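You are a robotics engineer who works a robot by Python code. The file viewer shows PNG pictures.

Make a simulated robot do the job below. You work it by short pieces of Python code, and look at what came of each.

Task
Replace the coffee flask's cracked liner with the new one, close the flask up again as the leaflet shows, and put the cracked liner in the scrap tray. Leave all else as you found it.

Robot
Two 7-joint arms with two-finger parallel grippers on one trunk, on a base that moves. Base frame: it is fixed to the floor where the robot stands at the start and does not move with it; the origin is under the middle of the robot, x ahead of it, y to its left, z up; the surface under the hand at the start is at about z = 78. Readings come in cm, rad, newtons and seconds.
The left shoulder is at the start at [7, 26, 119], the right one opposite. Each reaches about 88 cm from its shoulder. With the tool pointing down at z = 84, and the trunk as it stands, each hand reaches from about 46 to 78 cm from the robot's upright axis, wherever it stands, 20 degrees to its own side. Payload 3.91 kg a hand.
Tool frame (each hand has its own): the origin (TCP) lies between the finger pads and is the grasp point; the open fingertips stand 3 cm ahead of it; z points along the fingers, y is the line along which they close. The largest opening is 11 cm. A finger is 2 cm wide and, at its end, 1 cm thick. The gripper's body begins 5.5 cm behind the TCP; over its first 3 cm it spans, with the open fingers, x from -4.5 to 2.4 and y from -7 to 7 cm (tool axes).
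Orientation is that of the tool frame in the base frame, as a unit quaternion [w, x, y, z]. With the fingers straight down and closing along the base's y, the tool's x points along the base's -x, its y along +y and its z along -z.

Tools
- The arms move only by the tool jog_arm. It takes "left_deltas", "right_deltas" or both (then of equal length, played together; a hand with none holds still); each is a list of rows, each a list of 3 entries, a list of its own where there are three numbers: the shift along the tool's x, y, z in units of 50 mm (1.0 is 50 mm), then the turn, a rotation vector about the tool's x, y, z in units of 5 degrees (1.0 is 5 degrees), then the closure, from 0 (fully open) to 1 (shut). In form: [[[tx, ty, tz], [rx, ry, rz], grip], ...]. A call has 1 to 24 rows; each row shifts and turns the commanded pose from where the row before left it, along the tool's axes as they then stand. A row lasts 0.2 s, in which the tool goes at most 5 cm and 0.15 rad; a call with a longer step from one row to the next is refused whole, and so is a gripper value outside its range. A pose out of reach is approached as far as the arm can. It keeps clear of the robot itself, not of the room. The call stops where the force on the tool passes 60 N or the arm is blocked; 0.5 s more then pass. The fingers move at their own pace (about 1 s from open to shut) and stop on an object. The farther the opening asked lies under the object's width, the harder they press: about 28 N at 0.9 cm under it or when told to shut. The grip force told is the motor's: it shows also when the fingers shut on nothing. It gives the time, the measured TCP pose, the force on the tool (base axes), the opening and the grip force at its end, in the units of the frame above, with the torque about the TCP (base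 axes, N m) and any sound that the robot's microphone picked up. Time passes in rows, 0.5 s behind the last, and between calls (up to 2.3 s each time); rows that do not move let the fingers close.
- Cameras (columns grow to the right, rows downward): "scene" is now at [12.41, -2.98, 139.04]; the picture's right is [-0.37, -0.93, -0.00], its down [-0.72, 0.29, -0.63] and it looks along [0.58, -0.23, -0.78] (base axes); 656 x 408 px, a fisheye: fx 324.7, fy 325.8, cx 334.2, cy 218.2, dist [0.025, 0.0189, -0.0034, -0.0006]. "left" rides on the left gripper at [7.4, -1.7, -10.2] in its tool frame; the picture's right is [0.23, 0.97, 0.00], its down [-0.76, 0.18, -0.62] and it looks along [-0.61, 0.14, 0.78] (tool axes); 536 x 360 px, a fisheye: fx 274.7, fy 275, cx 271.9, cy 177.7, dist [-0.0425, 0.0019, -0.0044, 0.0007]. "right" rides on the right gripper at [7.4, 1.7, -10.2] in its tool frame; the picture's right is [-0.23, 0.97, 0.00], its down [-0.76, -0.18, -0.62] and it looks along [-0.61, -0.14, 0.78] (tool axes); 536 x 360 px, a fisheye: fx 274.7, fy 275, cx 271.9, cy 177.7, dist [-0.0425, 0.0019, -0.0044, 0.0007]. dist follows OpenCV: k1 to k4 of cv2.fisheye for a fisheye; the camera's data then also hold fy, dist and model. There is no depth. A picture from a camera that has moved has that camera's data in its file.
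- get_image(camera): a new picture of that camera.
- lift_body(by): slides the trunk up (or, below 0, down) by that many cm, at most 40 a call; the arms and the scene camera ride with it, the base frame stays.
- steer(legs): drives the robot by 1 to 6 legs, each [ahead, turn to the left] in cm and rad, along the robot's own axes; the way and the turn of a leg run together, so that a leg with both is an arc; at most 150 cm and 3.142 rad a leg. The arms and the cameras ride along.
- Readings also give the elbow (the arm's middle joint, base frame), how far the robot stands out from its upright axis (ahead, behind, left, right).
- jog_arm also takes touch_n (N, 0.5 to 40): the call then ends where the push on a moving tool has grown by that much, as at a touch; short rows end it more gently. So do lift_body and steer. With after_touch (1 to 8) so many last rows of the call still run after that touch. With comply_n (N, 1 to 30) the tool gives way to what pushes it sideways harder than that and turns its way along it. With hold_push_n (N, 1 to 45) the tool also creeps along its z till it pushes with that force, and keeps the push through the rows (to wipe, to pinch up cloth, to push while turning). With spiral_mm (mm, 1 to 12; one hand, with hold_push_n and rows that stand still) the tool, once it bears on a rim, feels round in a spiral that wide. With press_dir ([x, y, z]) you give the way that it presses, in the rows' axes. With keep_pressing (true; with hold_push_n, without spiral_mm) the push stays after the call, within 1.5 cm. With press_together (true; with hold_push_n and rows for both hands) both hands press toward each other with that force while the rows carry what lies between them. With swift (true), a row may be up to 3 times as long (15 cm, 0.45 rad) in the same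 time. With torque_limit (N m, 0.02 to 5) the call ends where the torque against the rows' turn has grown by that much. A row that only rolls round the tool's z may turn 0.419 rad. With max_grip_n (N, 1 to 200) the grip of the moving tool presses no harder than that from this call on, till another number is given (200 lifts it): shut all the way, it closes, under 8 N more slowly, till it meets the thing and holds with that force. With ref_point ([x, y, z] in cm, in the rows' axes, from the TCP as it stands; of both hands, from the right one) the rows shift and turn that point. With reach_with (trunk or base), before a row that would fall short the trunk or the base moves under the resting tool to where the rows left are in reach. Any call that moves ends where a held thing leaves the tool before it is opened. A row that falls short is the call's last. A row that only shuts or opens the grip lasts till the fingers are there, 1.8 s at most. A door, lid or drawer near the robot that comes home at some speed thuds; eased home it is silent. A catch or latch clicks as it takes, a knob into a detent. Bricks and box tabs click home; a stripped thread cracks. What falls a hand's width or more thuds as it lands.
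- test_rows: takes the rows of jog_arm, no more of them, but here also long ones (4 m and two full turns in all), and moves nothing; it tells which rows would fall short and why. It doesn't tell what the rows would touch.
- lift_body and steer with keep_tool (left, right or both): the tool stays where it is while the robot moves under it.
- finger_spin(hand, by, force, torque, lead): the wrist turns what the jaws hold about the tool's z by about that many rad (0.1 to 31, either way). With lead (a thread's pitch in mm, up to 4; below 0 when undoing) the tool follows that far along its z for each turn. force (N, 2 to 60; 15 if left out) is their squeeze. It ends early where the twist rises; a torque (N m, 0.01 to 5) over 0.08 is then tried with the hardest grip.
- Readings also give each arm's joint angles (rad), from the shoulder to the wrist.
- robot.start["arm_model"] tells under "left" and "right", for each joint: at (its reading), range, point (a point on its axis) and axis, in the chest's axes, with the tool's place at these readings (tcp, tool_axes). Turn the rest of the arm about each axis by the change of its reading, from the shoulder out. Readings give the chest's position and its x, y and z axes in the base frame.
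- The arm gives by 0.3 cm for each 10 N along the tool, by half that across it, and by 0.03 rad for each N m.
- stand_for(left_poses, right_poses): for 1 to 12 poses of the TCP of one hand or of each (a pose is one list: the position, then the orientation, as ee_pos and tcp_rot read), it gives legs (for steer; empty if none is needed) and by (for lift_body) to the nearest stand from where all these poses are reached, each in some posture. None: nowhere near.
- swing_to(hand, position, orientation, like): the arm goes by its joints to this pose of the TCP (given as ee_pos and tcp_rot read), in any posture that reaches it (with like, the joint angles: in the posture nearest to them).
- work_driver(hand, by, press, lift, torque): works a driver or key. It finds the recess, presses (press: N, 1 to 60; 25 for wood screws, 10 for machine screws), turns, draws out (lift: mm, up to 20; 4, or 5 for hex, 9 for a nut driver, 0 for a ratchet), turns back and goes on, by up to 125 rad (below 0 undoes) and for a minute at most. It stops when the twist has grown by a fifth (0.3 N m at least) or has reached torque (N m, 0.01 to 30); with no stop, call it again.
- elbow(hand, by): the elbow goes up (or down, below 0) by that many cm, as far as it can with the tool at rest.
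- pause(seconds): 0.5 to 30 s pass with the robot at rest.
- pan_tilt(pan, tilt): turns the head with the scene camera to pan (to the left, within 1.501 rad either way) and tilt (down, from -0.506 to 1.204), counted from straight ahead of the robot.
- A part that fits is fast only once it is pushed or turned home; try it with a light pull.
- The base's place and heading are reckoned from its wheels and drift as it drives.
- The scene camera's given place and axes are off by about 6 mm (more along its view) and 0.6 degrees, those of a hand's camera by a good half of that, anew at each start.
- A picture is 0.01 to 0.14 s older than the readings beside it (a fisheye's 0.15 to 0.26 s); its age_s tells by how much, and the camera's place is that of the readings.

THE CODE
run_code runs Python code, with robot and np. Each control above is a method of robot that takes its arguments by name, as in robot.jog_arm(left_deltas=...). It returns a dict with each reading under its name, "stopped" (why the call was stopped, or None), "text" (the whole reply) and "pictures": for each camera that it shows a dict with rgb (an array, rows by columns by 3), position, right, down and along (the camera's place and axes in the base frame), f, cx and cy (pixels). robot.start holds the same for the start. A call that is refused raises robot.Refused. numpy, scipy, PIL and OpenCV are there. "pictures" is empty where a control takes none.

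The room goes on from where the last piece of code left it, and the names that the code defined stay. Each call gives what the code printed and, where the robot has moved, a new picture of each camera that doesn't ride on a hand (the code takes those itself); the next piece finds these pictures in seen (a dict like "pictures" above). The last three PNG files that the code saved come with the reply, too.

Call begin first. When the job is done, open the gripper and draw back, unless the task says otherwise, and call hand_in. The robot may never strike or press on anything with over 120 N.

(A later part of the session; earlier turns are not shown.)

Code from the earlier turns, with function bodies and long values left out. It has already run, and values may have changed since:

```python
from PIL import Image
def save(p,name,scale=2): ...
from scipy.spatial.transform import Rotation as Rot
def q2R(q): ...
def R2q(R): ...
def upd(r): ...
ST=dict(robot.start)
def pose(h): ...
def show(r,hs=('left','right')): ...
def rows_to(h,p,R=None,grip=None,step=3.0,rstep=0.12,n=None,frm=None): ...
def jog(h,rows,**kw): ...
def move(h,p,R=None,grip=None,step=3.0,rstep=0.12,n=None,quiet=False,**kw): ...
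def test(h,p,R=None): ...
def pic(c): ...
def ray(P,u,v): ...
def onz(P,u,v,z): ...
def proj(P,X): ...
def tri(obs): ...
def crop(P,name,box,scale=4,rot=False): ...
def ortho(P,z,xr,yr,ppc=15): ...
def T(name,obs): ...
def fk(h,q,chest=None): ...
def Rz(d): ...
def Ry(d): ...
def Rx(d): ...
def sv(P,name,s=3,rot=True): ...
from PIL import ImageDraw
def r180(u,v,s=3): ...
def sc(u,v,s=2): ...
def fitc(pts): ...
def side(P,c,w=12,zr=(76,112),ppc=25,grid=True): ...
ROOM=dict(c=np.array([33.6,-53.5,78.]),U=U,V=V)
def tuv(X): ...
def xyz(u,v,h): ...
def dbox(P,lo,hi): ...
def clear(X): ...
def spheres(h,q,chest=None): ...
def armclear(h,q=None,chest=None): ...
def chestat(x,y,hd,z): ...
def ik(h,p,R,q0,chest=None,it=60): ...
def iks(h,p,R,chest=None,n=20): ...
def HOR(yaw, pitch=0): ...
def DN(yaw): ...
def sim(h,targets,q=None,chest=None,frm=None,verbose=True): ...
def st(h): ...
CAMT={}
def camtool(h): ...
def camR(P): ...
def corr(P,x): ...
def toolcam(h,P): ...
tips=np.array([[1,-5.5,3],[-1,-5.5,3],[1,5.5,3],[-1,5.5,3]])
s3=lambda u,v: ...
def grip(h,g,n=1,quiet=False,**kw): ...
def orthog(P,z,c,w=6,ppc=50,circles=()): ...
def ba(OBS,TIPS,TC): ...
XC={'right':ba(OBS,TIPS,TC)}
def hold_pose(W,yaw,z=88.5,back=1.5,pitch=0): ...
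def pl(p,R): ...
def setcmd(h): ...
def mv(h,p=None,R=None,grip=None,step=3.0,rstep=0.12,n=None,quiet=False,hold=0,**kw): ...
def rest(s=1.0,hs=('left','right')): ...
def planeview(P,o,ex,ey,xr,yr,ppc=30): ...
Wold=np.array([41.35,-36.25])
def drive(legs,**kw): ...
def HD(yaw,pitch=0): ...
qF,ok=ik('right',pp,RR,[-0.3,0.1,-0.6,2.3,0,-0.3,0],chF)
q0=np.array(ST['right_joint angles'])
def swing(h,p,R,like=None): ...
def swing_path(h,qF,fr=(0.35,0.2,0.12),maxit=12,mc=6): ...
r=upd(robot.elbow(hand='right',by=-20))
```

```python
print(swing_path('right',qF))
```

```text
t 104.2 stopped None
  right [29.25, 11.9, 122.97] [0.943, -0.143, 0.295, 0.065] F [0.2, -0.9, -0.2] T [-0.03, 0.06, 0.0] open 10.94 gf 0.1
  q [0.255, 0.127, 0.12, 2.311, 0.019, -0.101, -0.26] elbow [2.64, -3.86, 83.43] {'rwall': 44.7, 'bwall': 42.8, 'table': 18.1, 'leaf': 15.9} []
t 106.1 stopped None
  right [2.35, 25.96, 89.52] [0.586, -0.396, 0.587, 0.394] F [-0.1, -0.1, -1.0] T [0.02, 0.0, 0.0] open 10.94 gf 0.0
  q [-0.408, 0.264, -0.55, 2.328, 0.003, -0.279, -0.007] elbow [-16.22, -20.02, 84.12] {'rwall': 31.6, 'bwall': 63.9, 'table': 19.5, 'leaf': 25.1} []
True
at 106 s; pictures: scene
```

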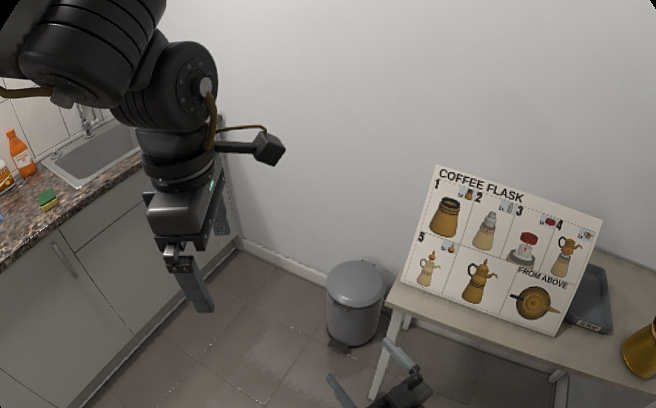

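```python
r=drive([[0,-1.165]])
r=drive([[30,0]])
r=upd(robot.pan_tilt(pan=0,tilt=0.9))
P6=pic('scene');R11=pic('right');L5=pic('left')
def mark(P,pts,name,s=2,rot=False):
    im=Image.fromarray(P['rgb']).resize((P['rgb'].shape[1]*s,P['rgb'].shape[0]*s),Image.LANCZOS);dr=ImageDraw.Draw(im)
    for u,v in proj(P,np.array(pts)):
        u=(u+.5)*s;v=(v+.5)*s;dr.ellipse([u-3,v-3,u+3,v+3],outline=(255,0,0))
    (im.rotate(180) if rot else im).save(name)
KP=[[*Wold,106.65],[33.7,-53.8,78],[83,-49.1,78],[35.9,-8.8,78.5],[44.2,-24.9,81.5],[66.6,-23,81.5]]
mark(P6,KP,'a.png');mark(corr(R11,XC['right']),KP,'b.png');mark(L5,KP,'c.png')
```

```text
None [-30.7, 11.61, -0.56] [44.9, 28.4, 43.7, 41.5] [8.7, 3.45, 116.16] [-3.84, -12.61, 89.62]
None [-5.32, -3.98, -0.555] [44.8, 28.4, 43.7, 41.5] [34.44, -12.19, 116.27] [22.05, -28.28, 89.58]
at 114 s; pictures: scene, a.png, b.png, c.png
```

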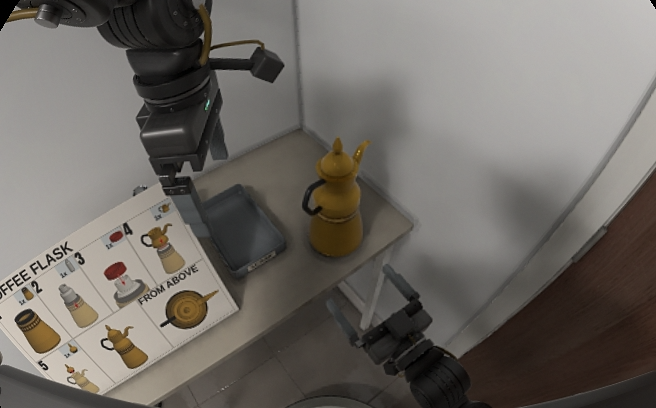

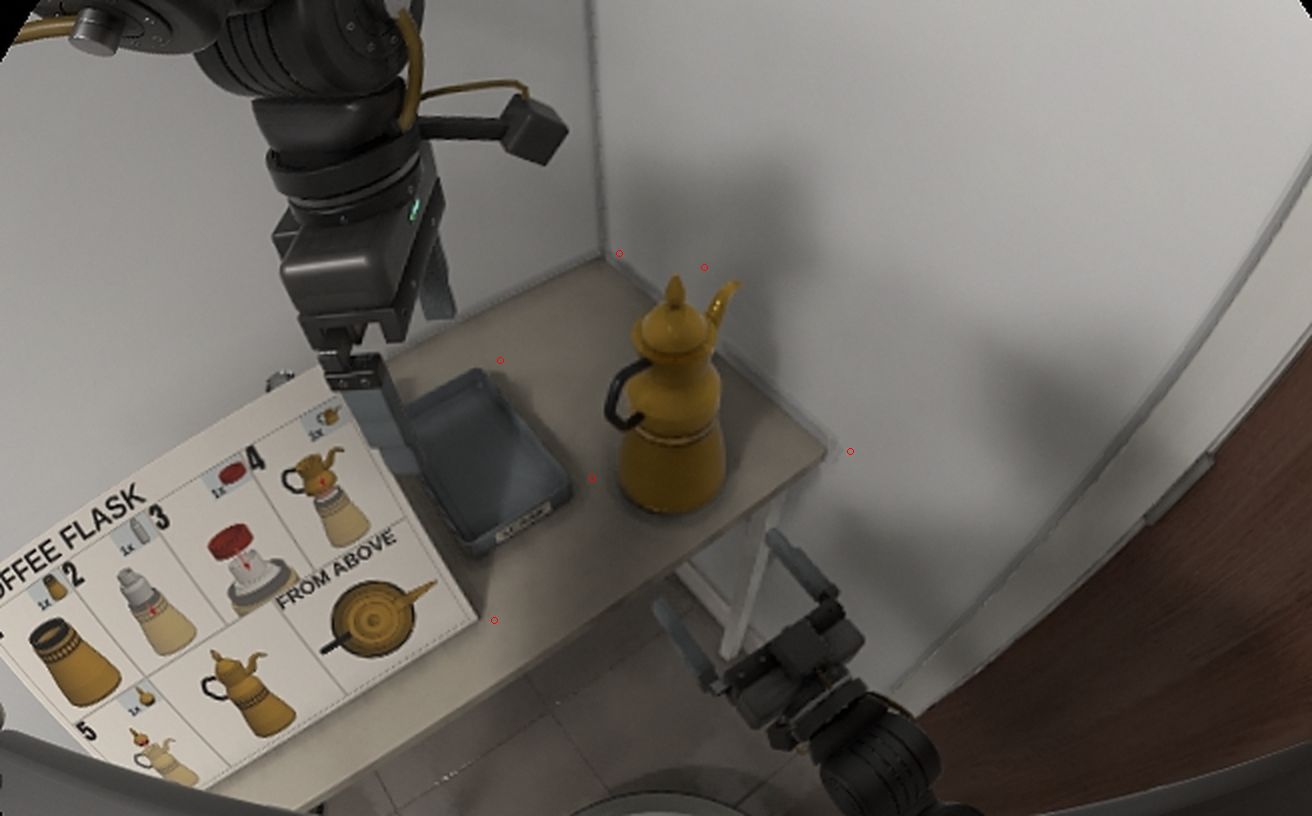

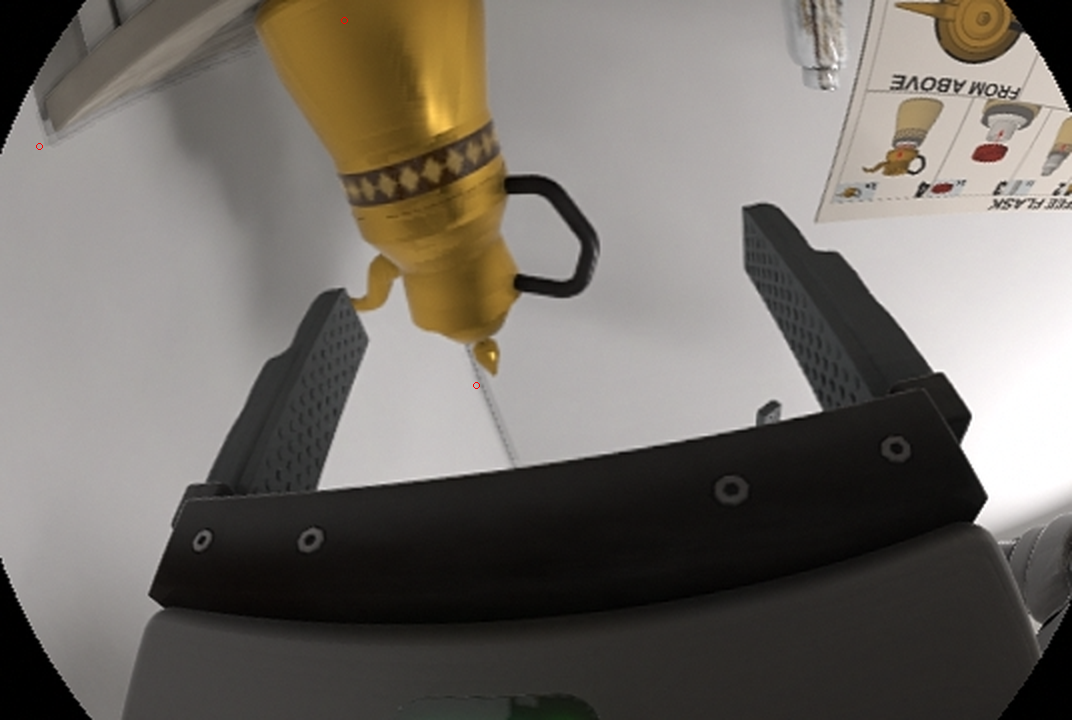

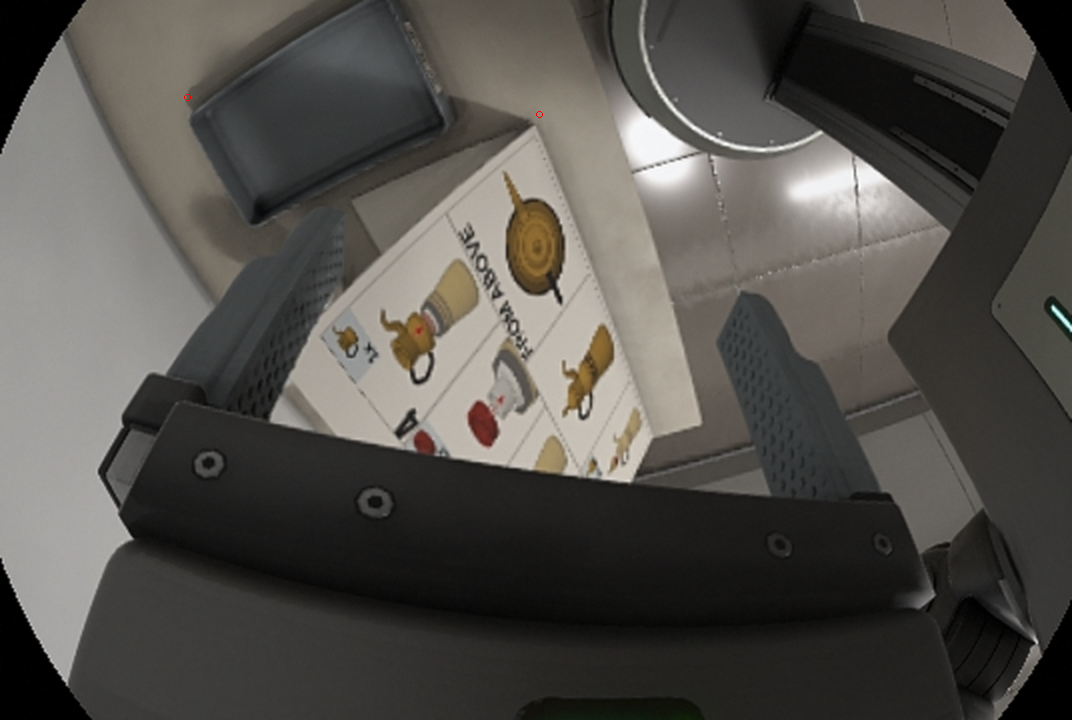

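```python
r=drive([[0,-0.06],[11,0]])
rest(1.0)
P6=pic('scene');R11=pic('right');L5=pic('left')
mark(P6,KP,'a.png');mark(corr(R11,XC['right']),KP,'b.png',3,True);mark(L5,KP,'c.png',3)
st('left');st('right')
```

```text
None [3.97, -10.61, -0.614] [45.0, 28.4, 43.7, 41.5] [43.09, -20.94, 116.1] [29.64, -36.37, 89.54]
t 116.7 stopped None
  left [42.97, -20.76, 116.28] [0.004, -0.498, 0.867, -0.002] F [0.4, -0.6, -0.8] T [0.01, 0.0, 0.02] open 11.0 gf 0.2
  right [29.49, -36.19, 89.47] [0.707, 0.005, 0.707, -0.004] F [-1.4, 0.6, 1.5] T [0.02, 0.0, -0.04] open 10.94 gf 0.1
  q [2.618, 0.342, -2.073, 2.211, -0.89, 0.717, -1.19] elbow [46.61, 3.83, 149.92] {'rwall': 22.4, 'bwall': 22.0, 'table': 33.7, 'leaf': 16.8} []
  q [-0.41, 0.26, -0.55, 2.33, 0.005, -0.276, -0.007] elbow [-19.87, -35.59, 83.9] {'rwall': 11.4, 'bwall': 46.6, 'table': 10.1, 'leaf': 22.1} []
at 117 s; pictures: scene, a.png, b.png, c.png
```

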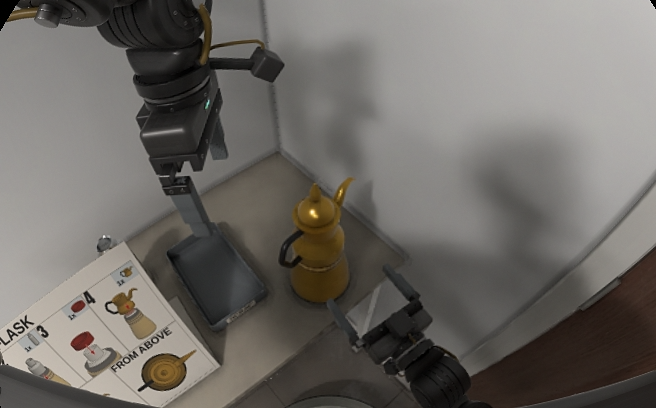

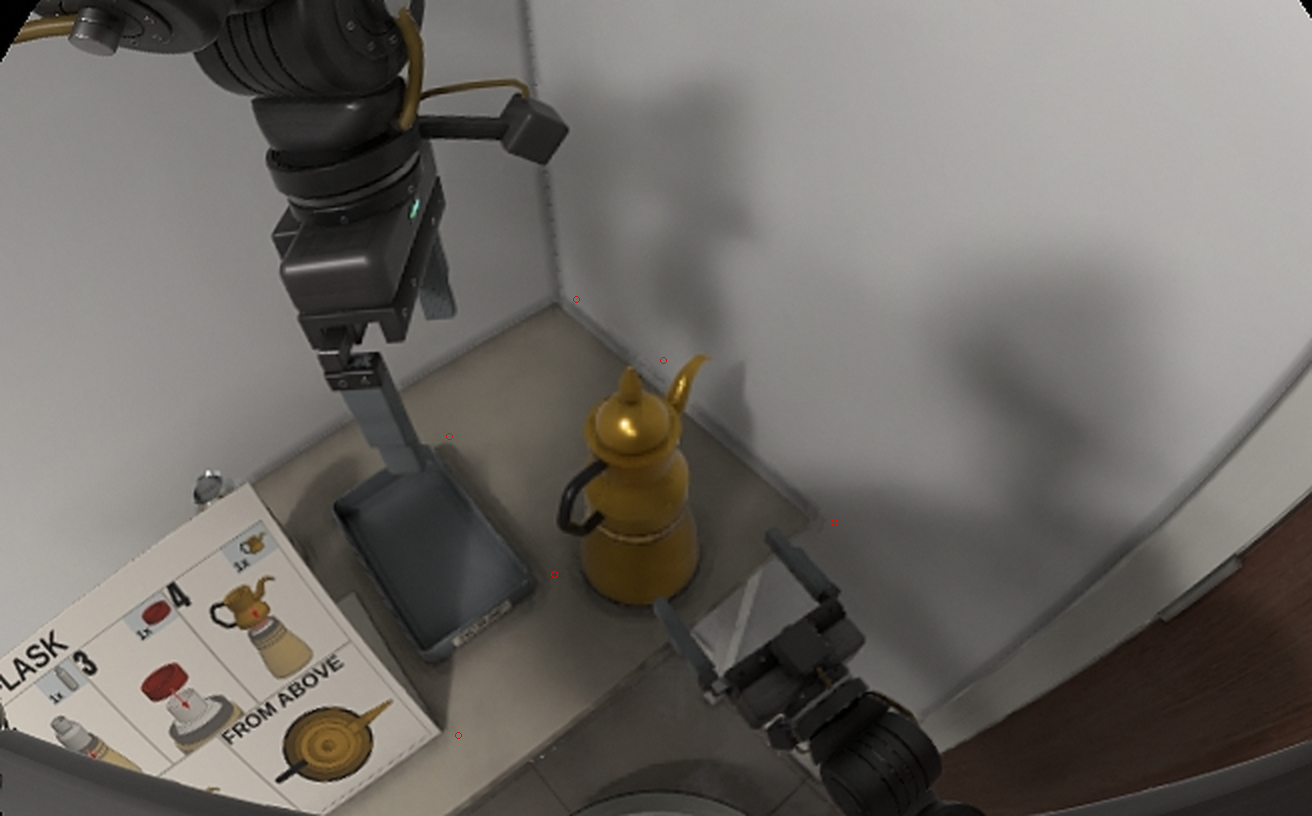

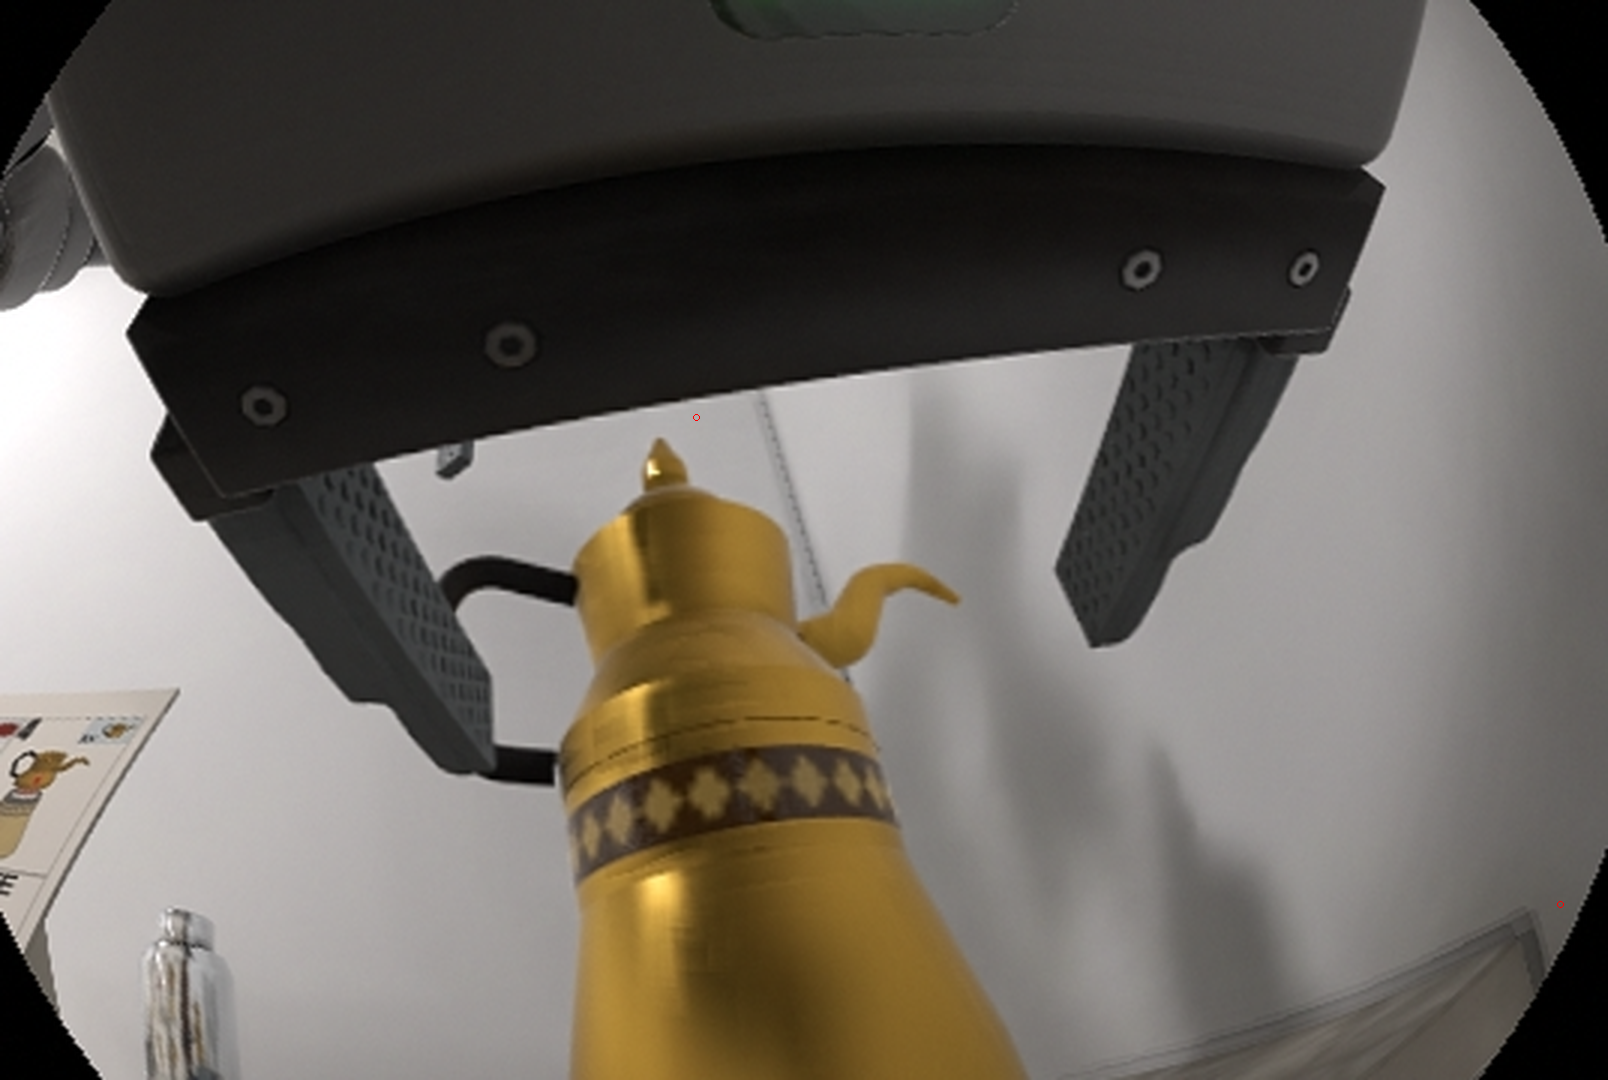

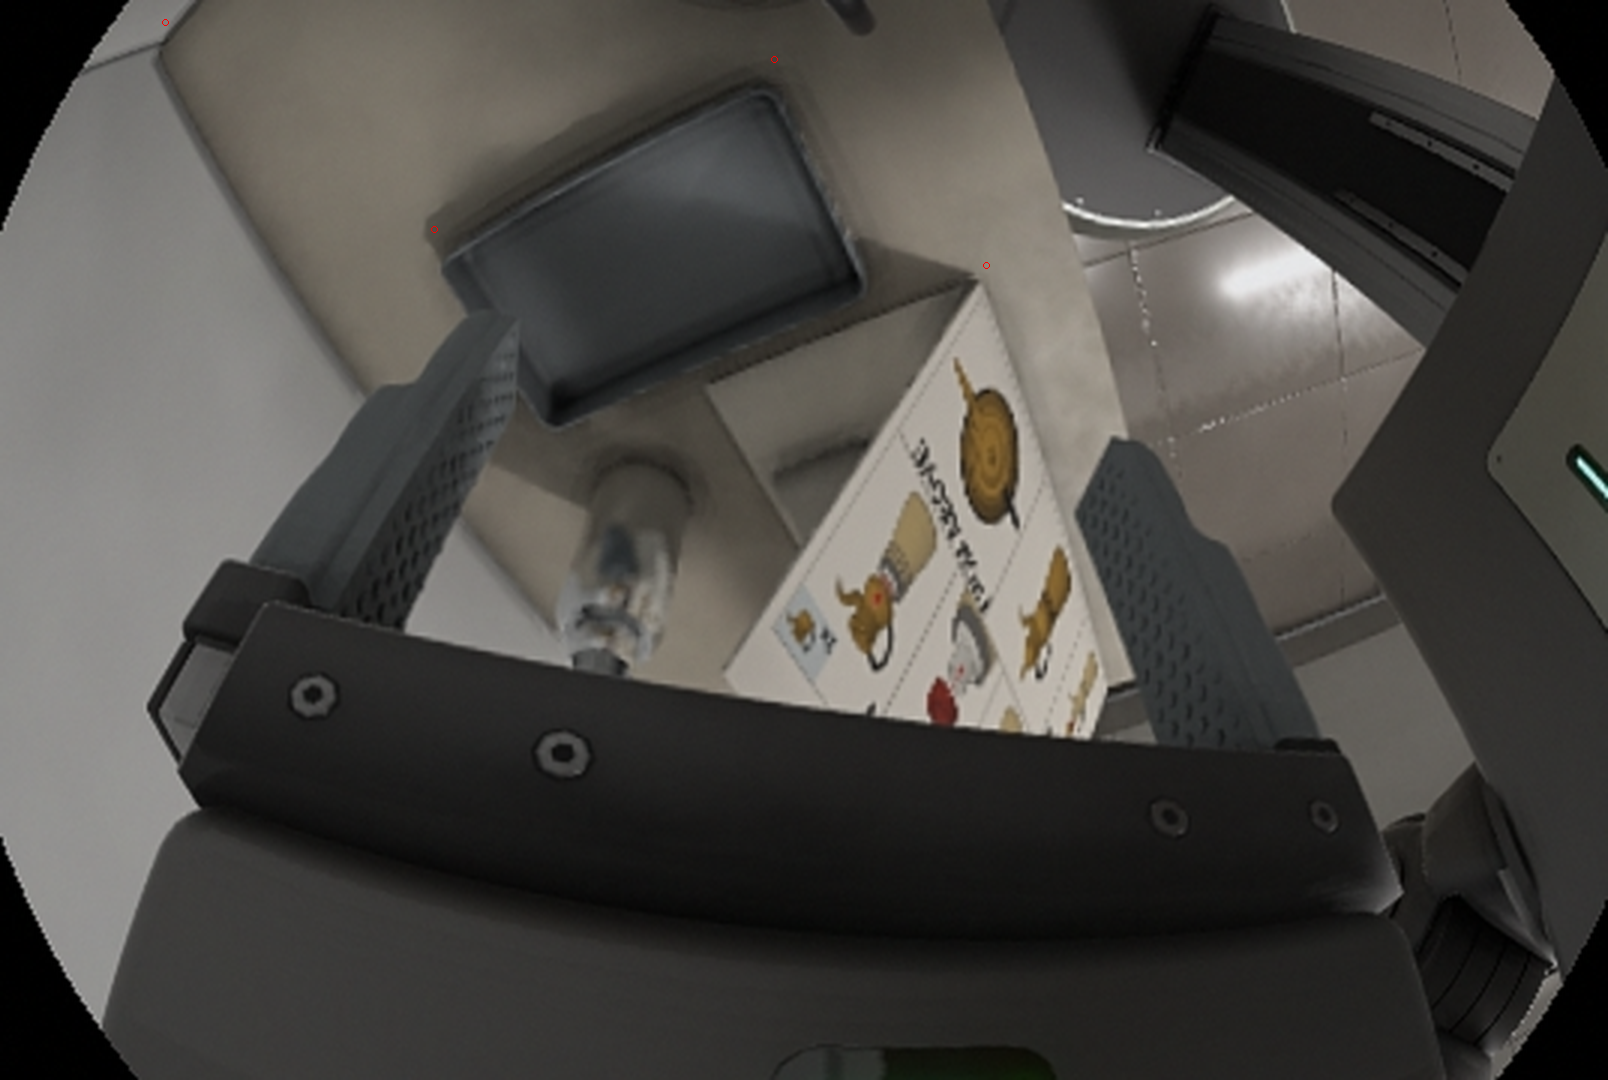

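```python
W=onz(corr(R11,XC['right']),*r180(659,438),106.75)[:2];print(W,onz(P6,*sc(630,369),106.65))
ROOM['c']=np.array([33.7,-53.8,78.])+np.r_[W-Wold,0]
sim('left',[([*W,114],DN(60)),([*W,114],DN(150)),([*W,114],DN(240)),([*W,114],DN(286))])
LV=[]
for yaw in (30,115,200,286):
    mv('left',[*W,113.5],DN(yaw),hold=2,grip=0 if yaw!=200 else 0.6);st('left')
    LV.append(pic('left'))
Image.fromarray(np.vstack([np.hstack([LV[0]['rgb'],LV[1]['rgb']]),np.hstack([LV[2]['rgb'],LV[3]['rgb']])])).resize((1608,1080),Image.LANCZOS).save('a.png')
Image.fromarray(np.hstack([orthog(P,99.8,W,5,40,(3.85,)) for P in LV])).save('b.png')
```

```text
[ 42.25 -34.7 ] [ 41.98 -33.88 106.65]
[ 42.25 -34.7  114.  ] True [ 2.45  0.01 -2.09  1.79 -0.87  0.76 -1.24] {'rwall': 7.0, 'bwall': 23.6, 'table': 33.0, 'leaf': 20.4} elbow [ 43.92  -9.56 147.3 ]
[ 42.25 -34.7  114.  ] True [ 2.33  0.05 -1.9   1.76 -1.14  0.69  0.24] {'rwall': 6.4, 'bwall': 23.7, 'table': 33.0, 'leaf': 21.0} elbow [ 47.12 -10.1  144.46]
[ 42.25 -34.7  114.  ] True [ 2.22  0.07 -1.73  1.72 -1.35  0.62  1.75] {'rwall': 9.3, 'bwall': 21.5, 'table': 33.0, 'leaf': 20.1} elbow [ 49.38 -10.98 141.59]
[ 42.25 -34.7  114.  ] True [ 2.17  0.08 -1.66  1.71 -1.44  0.59  2.53] {'rwall': 10.7, 'bwall': 20.7, 'table': 33.0, 'leaf': 19.7} elbow [ 50.19 -11.47 140.25]
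t 119.2 stopped None
  left [42.05, -34.82, 113.54] [0.002, -0.26, 0.966, 0.001] F [0.3, -0.4, -0.3] T [-0.04, 0.02, 0.02] open 11.0 gf 0.0
  q [2.47, -0.002, -2.126, 1.805, -0.817, 0.754, -1.735] elbow [43.17, -9.51, 147.67] {'rwall': 9.6, 'bwall': 27.4, 'table': 32.5, 'leaf': 21.2} []
t 122.3 stopped None
  left [42.19, -34.66, 113.57] [-0.001, 0.843, -0.538, 0.001] F [-1.0, -1.1, -0.3] T [0.02, -0.02, 0.01] open 11.0 gf 0.2
  q [2.351, 0.045, -1.939, 1.777, -1.08, 0.696, -0.337] elbow [46.56, -10.18, 144.79] {'rwall': 7.7, 'bwall': 24.2, 'table': 32.5, 'leaf': 21.2} []
t 125.5 stopped None
  left [42.21, -34.64, 113.58] [-0.001, 0.985, 0.174, 0.003] F [-0.1, -0.7, 0.5] T [0.02, 0.0, -0.01] open 4.42 gf 0.0
  q [2.279, 0.065, -1.829, 1.758, -1.225, 0.654, 1.105] elbow [48.24, -10.53, 143.11] {'rwall': 9.4, 'bwall': 22.6, 'table': 32.6, 'leaf': 20.6} []
t 128.6 stopped None
  left [42.15, -34.69, 113.59] [0.001, 0.601, 0.799, 0.0] F [0.3, -0.1, -0.2] T [0.0, 0.01, 0.05] open 10.98 gf 0.0
  q [2.276, 0.065, -1.826, 1.759, -1.225, 0.651, 2.609] elbow [48.1, -10.77, 143.24] {'rwall': 10.8, 'bwall': 22.6, 'table': 32.6, 'leaf': 20.6} []
at 129 s; pictures: scene, a.png, b.png
```

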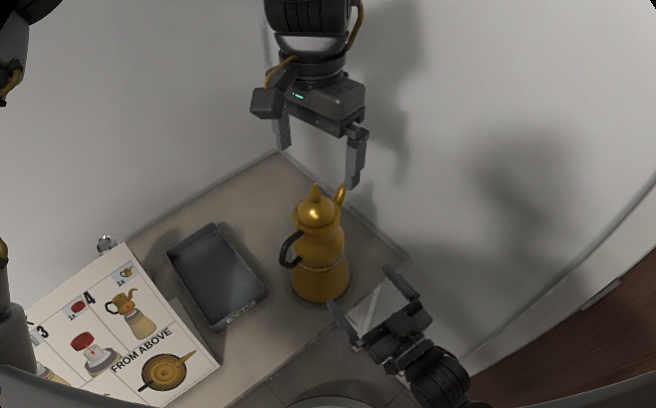

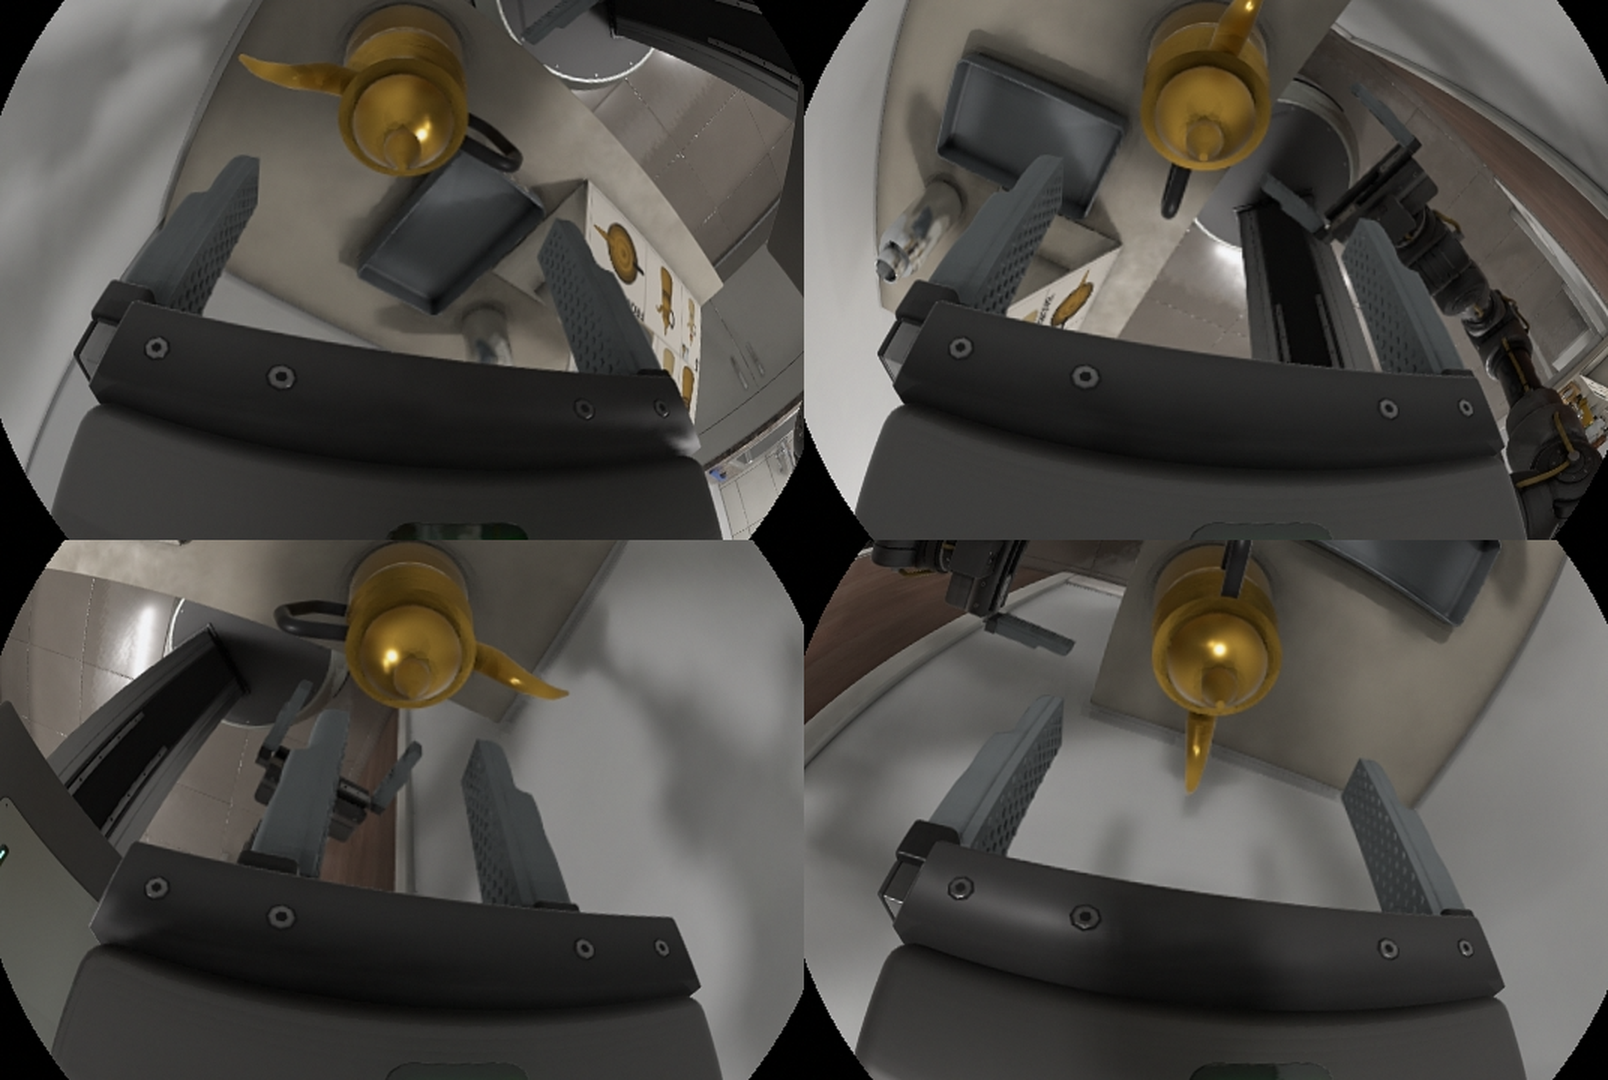

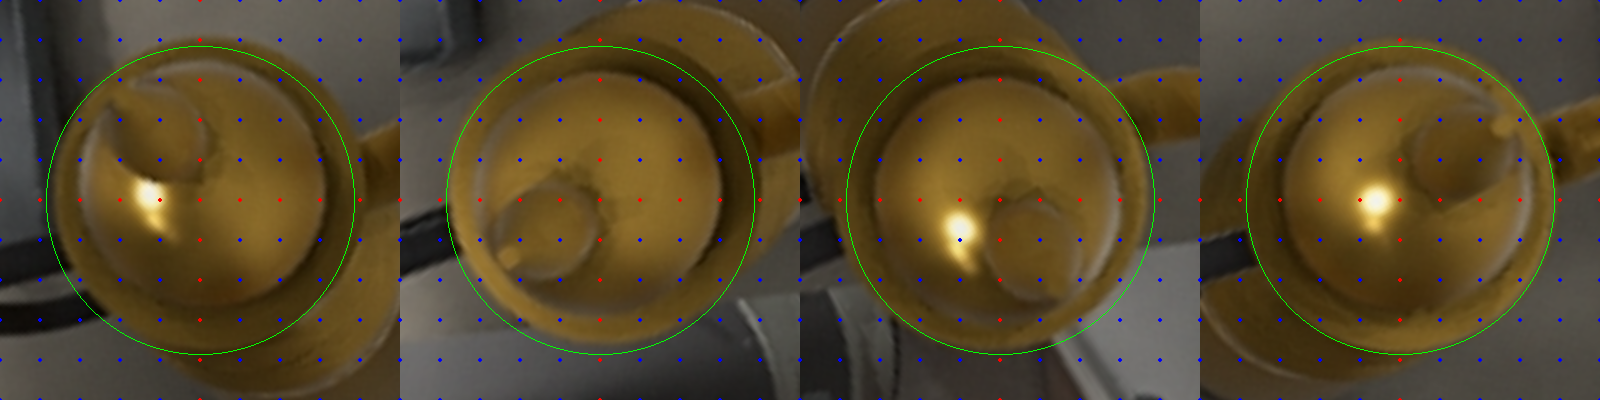

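```python
s15=lambda u,v:sc(u%804,v%540,1.5)
p,R=pose('left');CAMT['left']=(R.inv().apply(np.array(LV[3]['position'])-p),R.as_matrix().T@camR(LV[3]));print(CAMT['left'])
TCL=toolcam('left',LV[3])
def frompix(P,c,du,dv,z=99.8,w=5,ppc=40):
    return tuple(proj(P,[c[0]+w-dv/ppc,c[1]+w-du/ppc,z])[0])
OL={'fin':[(LV[1],*frompix(LV[1],W,110,258)),(LV[3],*frompix(LV[3],W,303,125)),(LV[0],*frompix(LV[0],W,115,100)),(LV[2],*frompix(LV[2],W,258,308))],
'spout':[(LV[0],*s15(240,58)),(LV[2],*s15(568,693)),(LV[3],*s15(1191,791))],
'leafFR':[(LV[0],*s15(588,181)),(LV[1],*s15(1121,245)),(L5,*s3(978,278))],
'FR':[(LV[2],*s15(500,722)),(LV[3],*s15(1091,703))],
'BR':[(L5,*s3(159,60)),(LV[3],*s15(1408,805))]}
TL=[(11.0,[s3(519,319),s3(515,402),s3(1114,436),s3(1076,513)])]
print(proj(TCL,tips)*3+1)
XC['left']=ba(OL,TL,TCL)
Image.fromarray(np.hstack([orthog(corr(P,XC['left']),99.8,(42.45,-34.8),5,40,(3.85,)) for P in LV])).save('b.png')
Image.fromarray(side(corr(R11,XC['right']),(42.45,-34.8),12,(78,110),32)).save('a.png')
```

```text
(array([  7.35,  -1.82, -10.05]), array([[ 0.23, -0.76, -0.61],
       [ 0.97,  0.18,  0.14],
       [-0.  , -0.62,  0.78]]))
[[ 531.69  310.79]
 [ 526.14  405.72]
 [1108.52  430.9 ]
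 [1069.66  510.98]]
corr [ 0.01 -0.07  0.04] [-0.47  0.12  0.11] finger [ 0.11 -0.2  -0.08] rms 1.1119277564945653
fin [ 42.32 -34.71 106.89]
spout [ 46.03 -45.1   98.91]
leafFR [36.62 -8.07 79.35]
FR [ 35.48 -52.81  78.33]
BR [104.22 -53.58  56.58]
at 129 s; pictures: b.png, a.png
```

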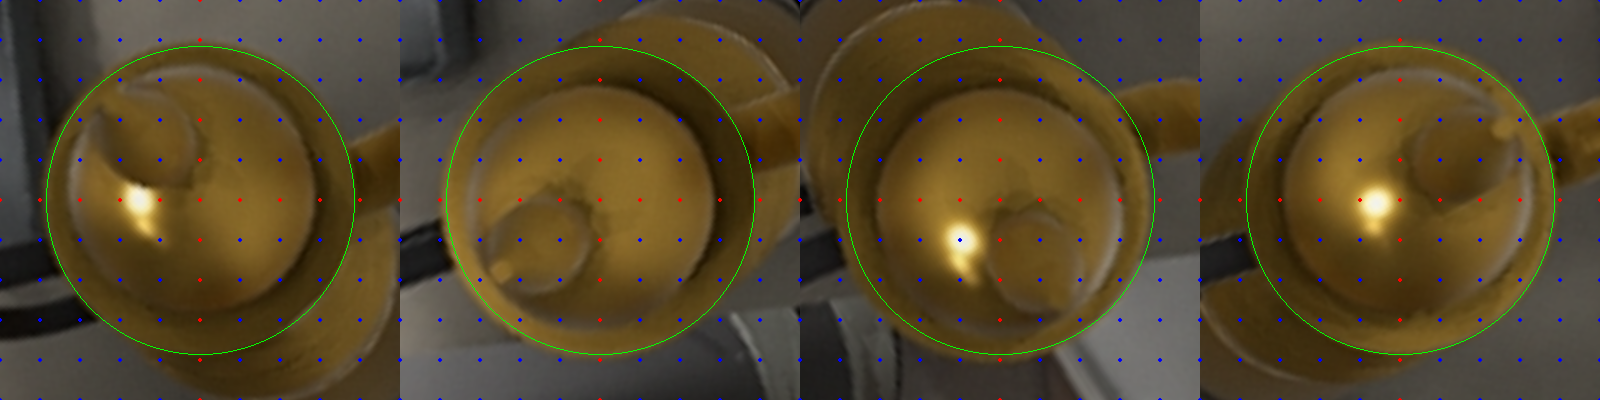

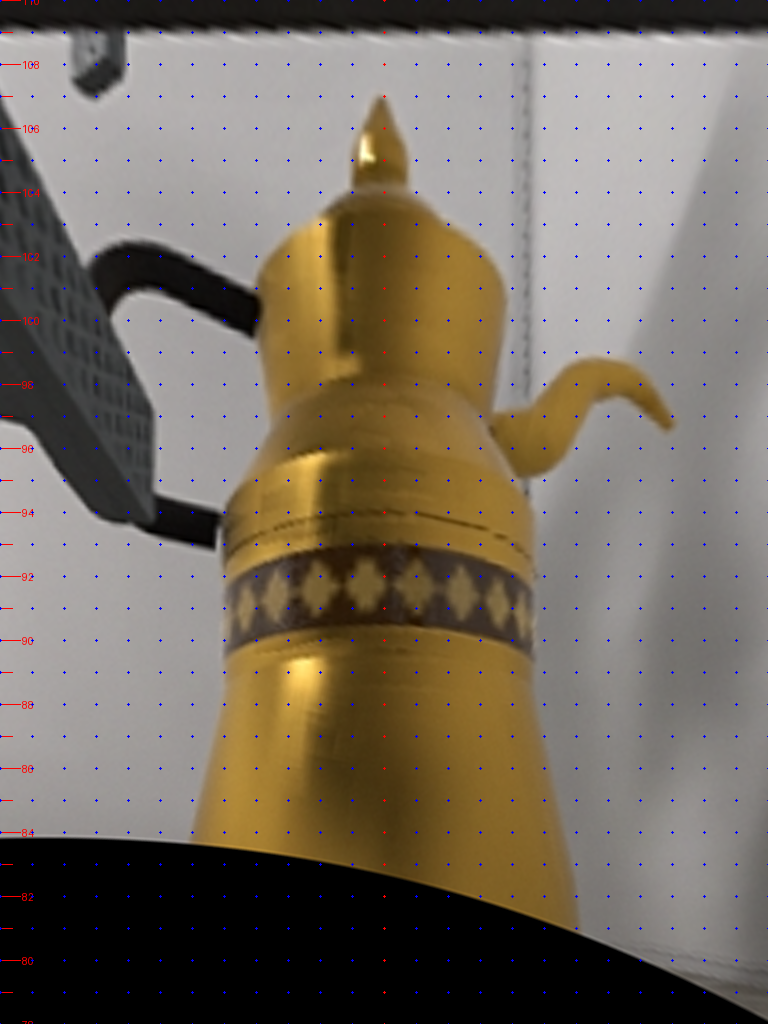

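```python
del OL['BR']
XC['left']=ba(OL,TL,TCL)
W=np.array([42.33,-34.72])
HY=2.0
def hp(back,z=88.8): return np.r_[W,z]-back*HD(HY).apply([0,0,1])
mv('right',hp(9),HD(HY),step=1.5,hold=2);st('right')
R12=pic('right');sv(R12,'a.png',2)
mv('right',hp(4.5),HD(HY),step=0.6,touch_n=3);st('right')
R13=pic('right');sv(R13,'b.png',2)
Lx=pic('left');sv(Lx,'c.png',2,False)
```

```text
corr [ 0.01 -0.02  0.05] [-0.12  0.12  0.12] finger [ 0.13 -0.12 -0.08] rms 1.0685428466935187
fin [ 42.32 -34.7  106.75]
spout [ 46.1  -45.24  98.5 ]
leafFR [36.54 -8.04 78.87]
FR [ 35.27 -53.4   76.74]
t 129.8 stopped None
  right [33.21, -34.93, 88.81] [0.708, -0.01, 0.706, 0.012] F [-0.5, 0.3, -0.1] T [0.02, 0.0, -0.05] open 10.94 gf 0.0
  q [-0.316, 0.209, -0.583, 2.243, -0.028, -0.293, 0.003] elbow [-16.19, -35.89, 82.94] {'rwall': 10.8, 'bwall': 44.2, 'table': 8.2, 'leaf': 21.4} []
t 132.1 stopped None
  right [37.65, -34.7, 88.71] [0.708, -0.01, 0.706, 0.012] F [-0.9, -0.1, 0.1] T [-0.01, 0.0, -0.02] open 10.94 gf 0.0
  q [-0.213, 0.131, -0.597, 2.15, -0.035, -0.33, 0.0] elbow [-11.62, -35.38, 81.79] {'rwall': 10.5, 'bwall': 39.7, 'table': 4.0, 'leaf': 20.4} []
at 132 s; pictures: scene, a.png, b.png, c.png
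```

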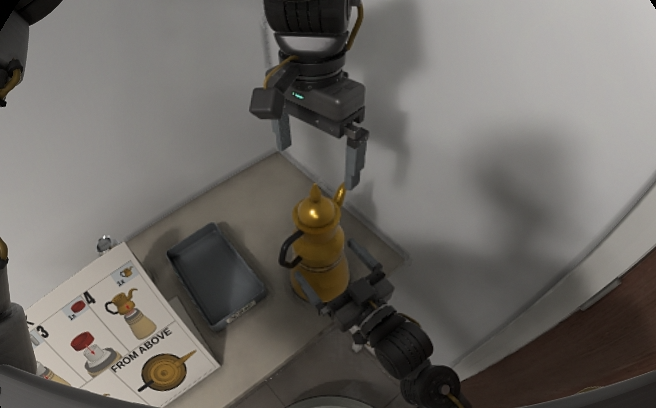

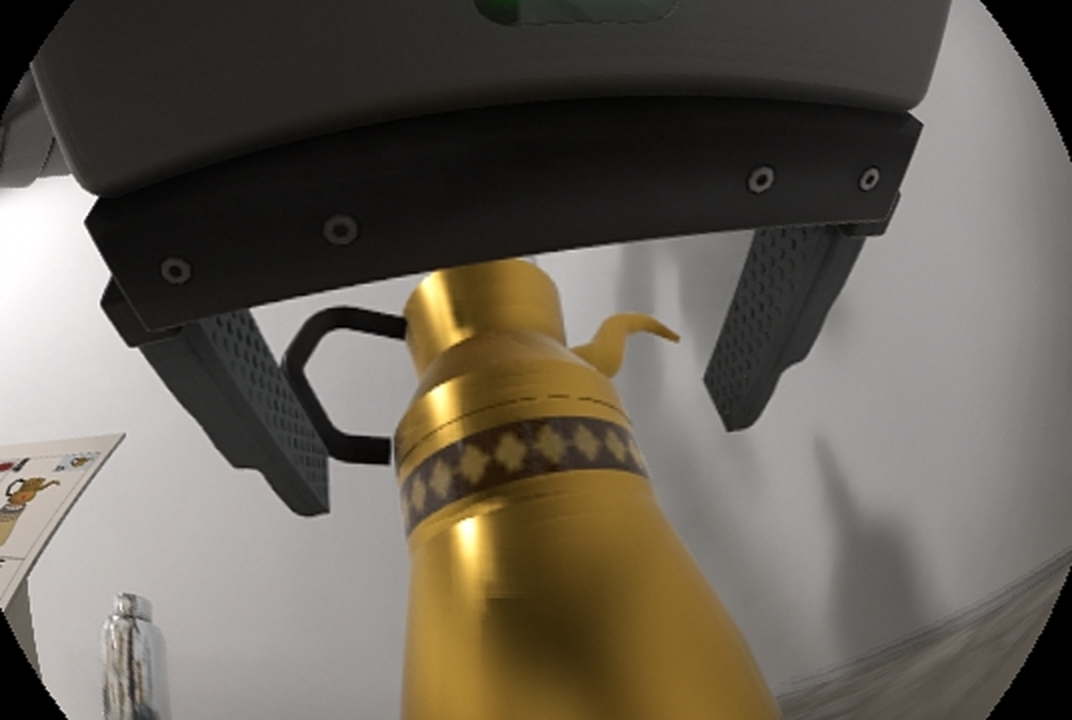

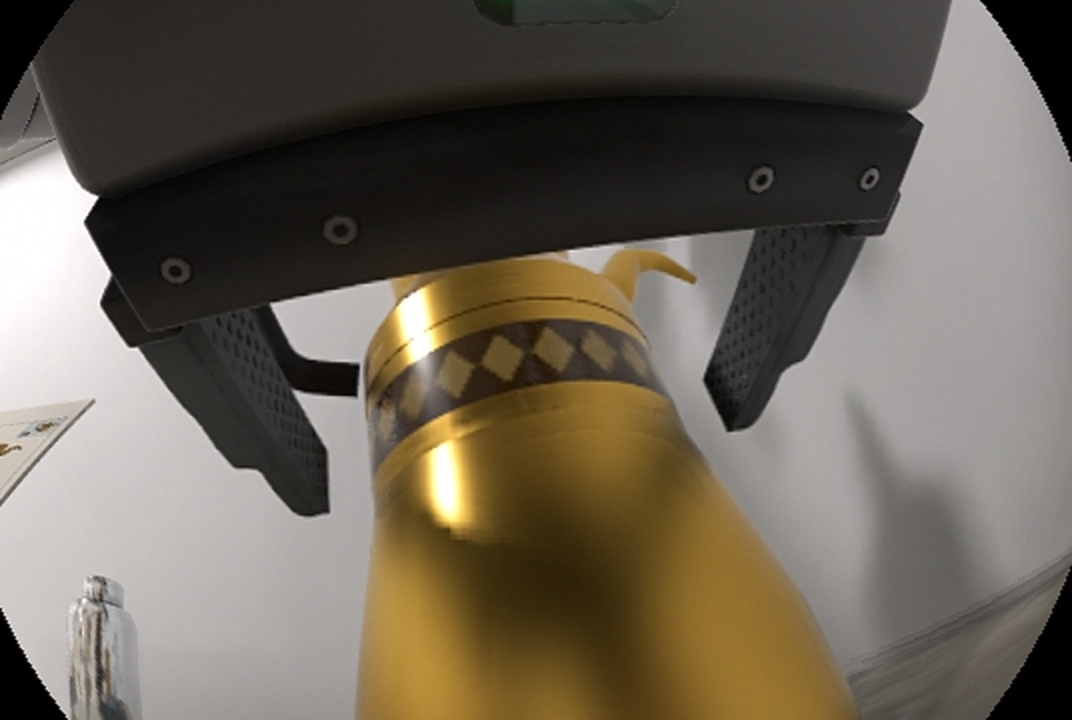

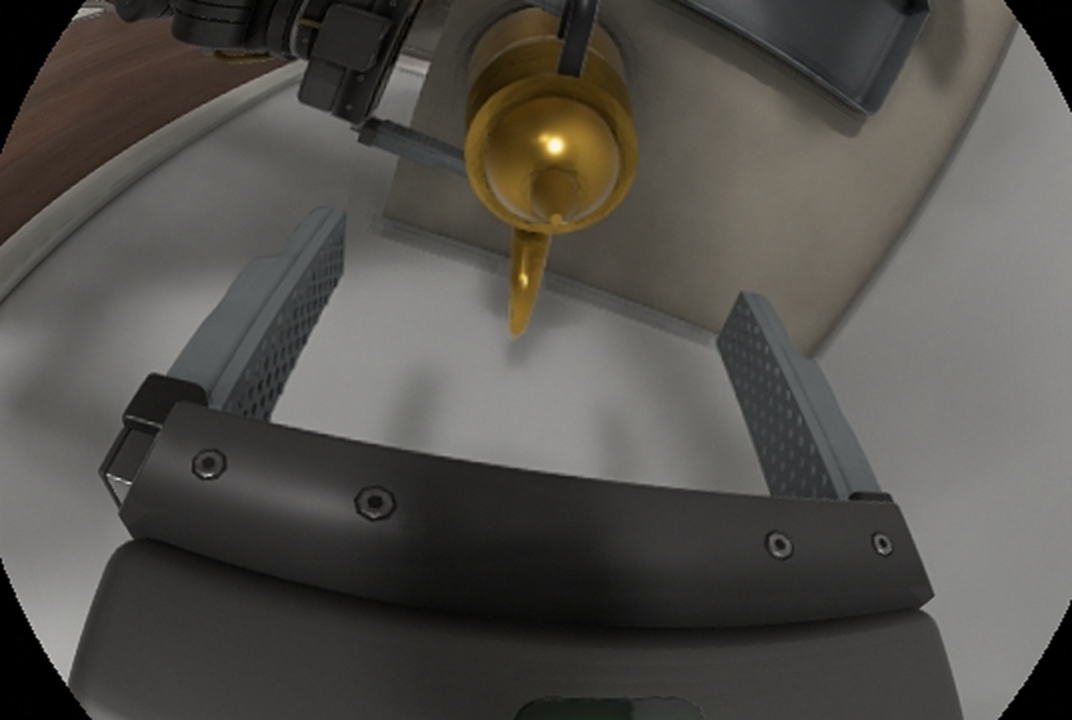

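```python
mv('right',hp(1.3,89.0),HD(HY),step=0.5,touch_n=3);st('right')
grip('right',1.0,max_grip_n=6)
rest(0.6,('right',))
grip('right',1.0,max_grip_n=200)
rest(0.6,('right',))
def cp(h):
    P=pic(h);return corr(P,XC[h]) if h in XC else P
R13=cp('right');sv(R13,'b.png',2)
Lx=cp('left');sv(Lx,'c.png',2,False)
Image.fromarray(orthog(Lx,99.8,W,5,45,(3.85,))).save('a.png')
```

```text
t 134.0 stopped None
  right [40.88, -34.51, 88.95] [0.707, -0.011, 0.707, 0.012] F [0.6, -0.5, -0.1] T [-0.01, 0.01, 0.01] open 10.94 gf 0.1
  q [-0.143, 0.075, -0.606, 2.08, -0.035, -0.349, -0.005] elbow [-8.08, -35.05, 81.08] {'rwall': 10.4, 'bwall': 36.4, 'table': 1.5, 'leaf': 20.1} []
t 135.7 stopped None
  right [40.9, -34.56, 89.1] [0.707, -0.012, 0.707, 0.013] F [1.6, -3.9, 1.9] T [-0.02, -0.02, 0.11] open 9.35 gf 7.6
t 136.3 stopped None
  right [40.9, -34.56, 89.1] [0.707, -0.01, 0.707, 0.012] F [0.5, -2.5, 0.6] T [0.03, -0.03, 0.0] open 9.35 gf 7.1
t 137.2 stopped None
  right [40.89, -34.55, 89.1] [0.707, -0.011, 0.707, 0.011] F [0.4, -1.8, 0.2] T [0.13, -0.03, 0.01] open 9.31 gf 27.5
t 137.8 stopped None
  right [40.89, -34.53, 89.1] [0.707, -0.01, 0.707, 0.01] F [0.1, -2.0, 0.6] T [-0.14, 0.08, -0.24] open 9.31 gf 27.6
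at 138 s; pictures: scene, b.png, c.png, a.png
```

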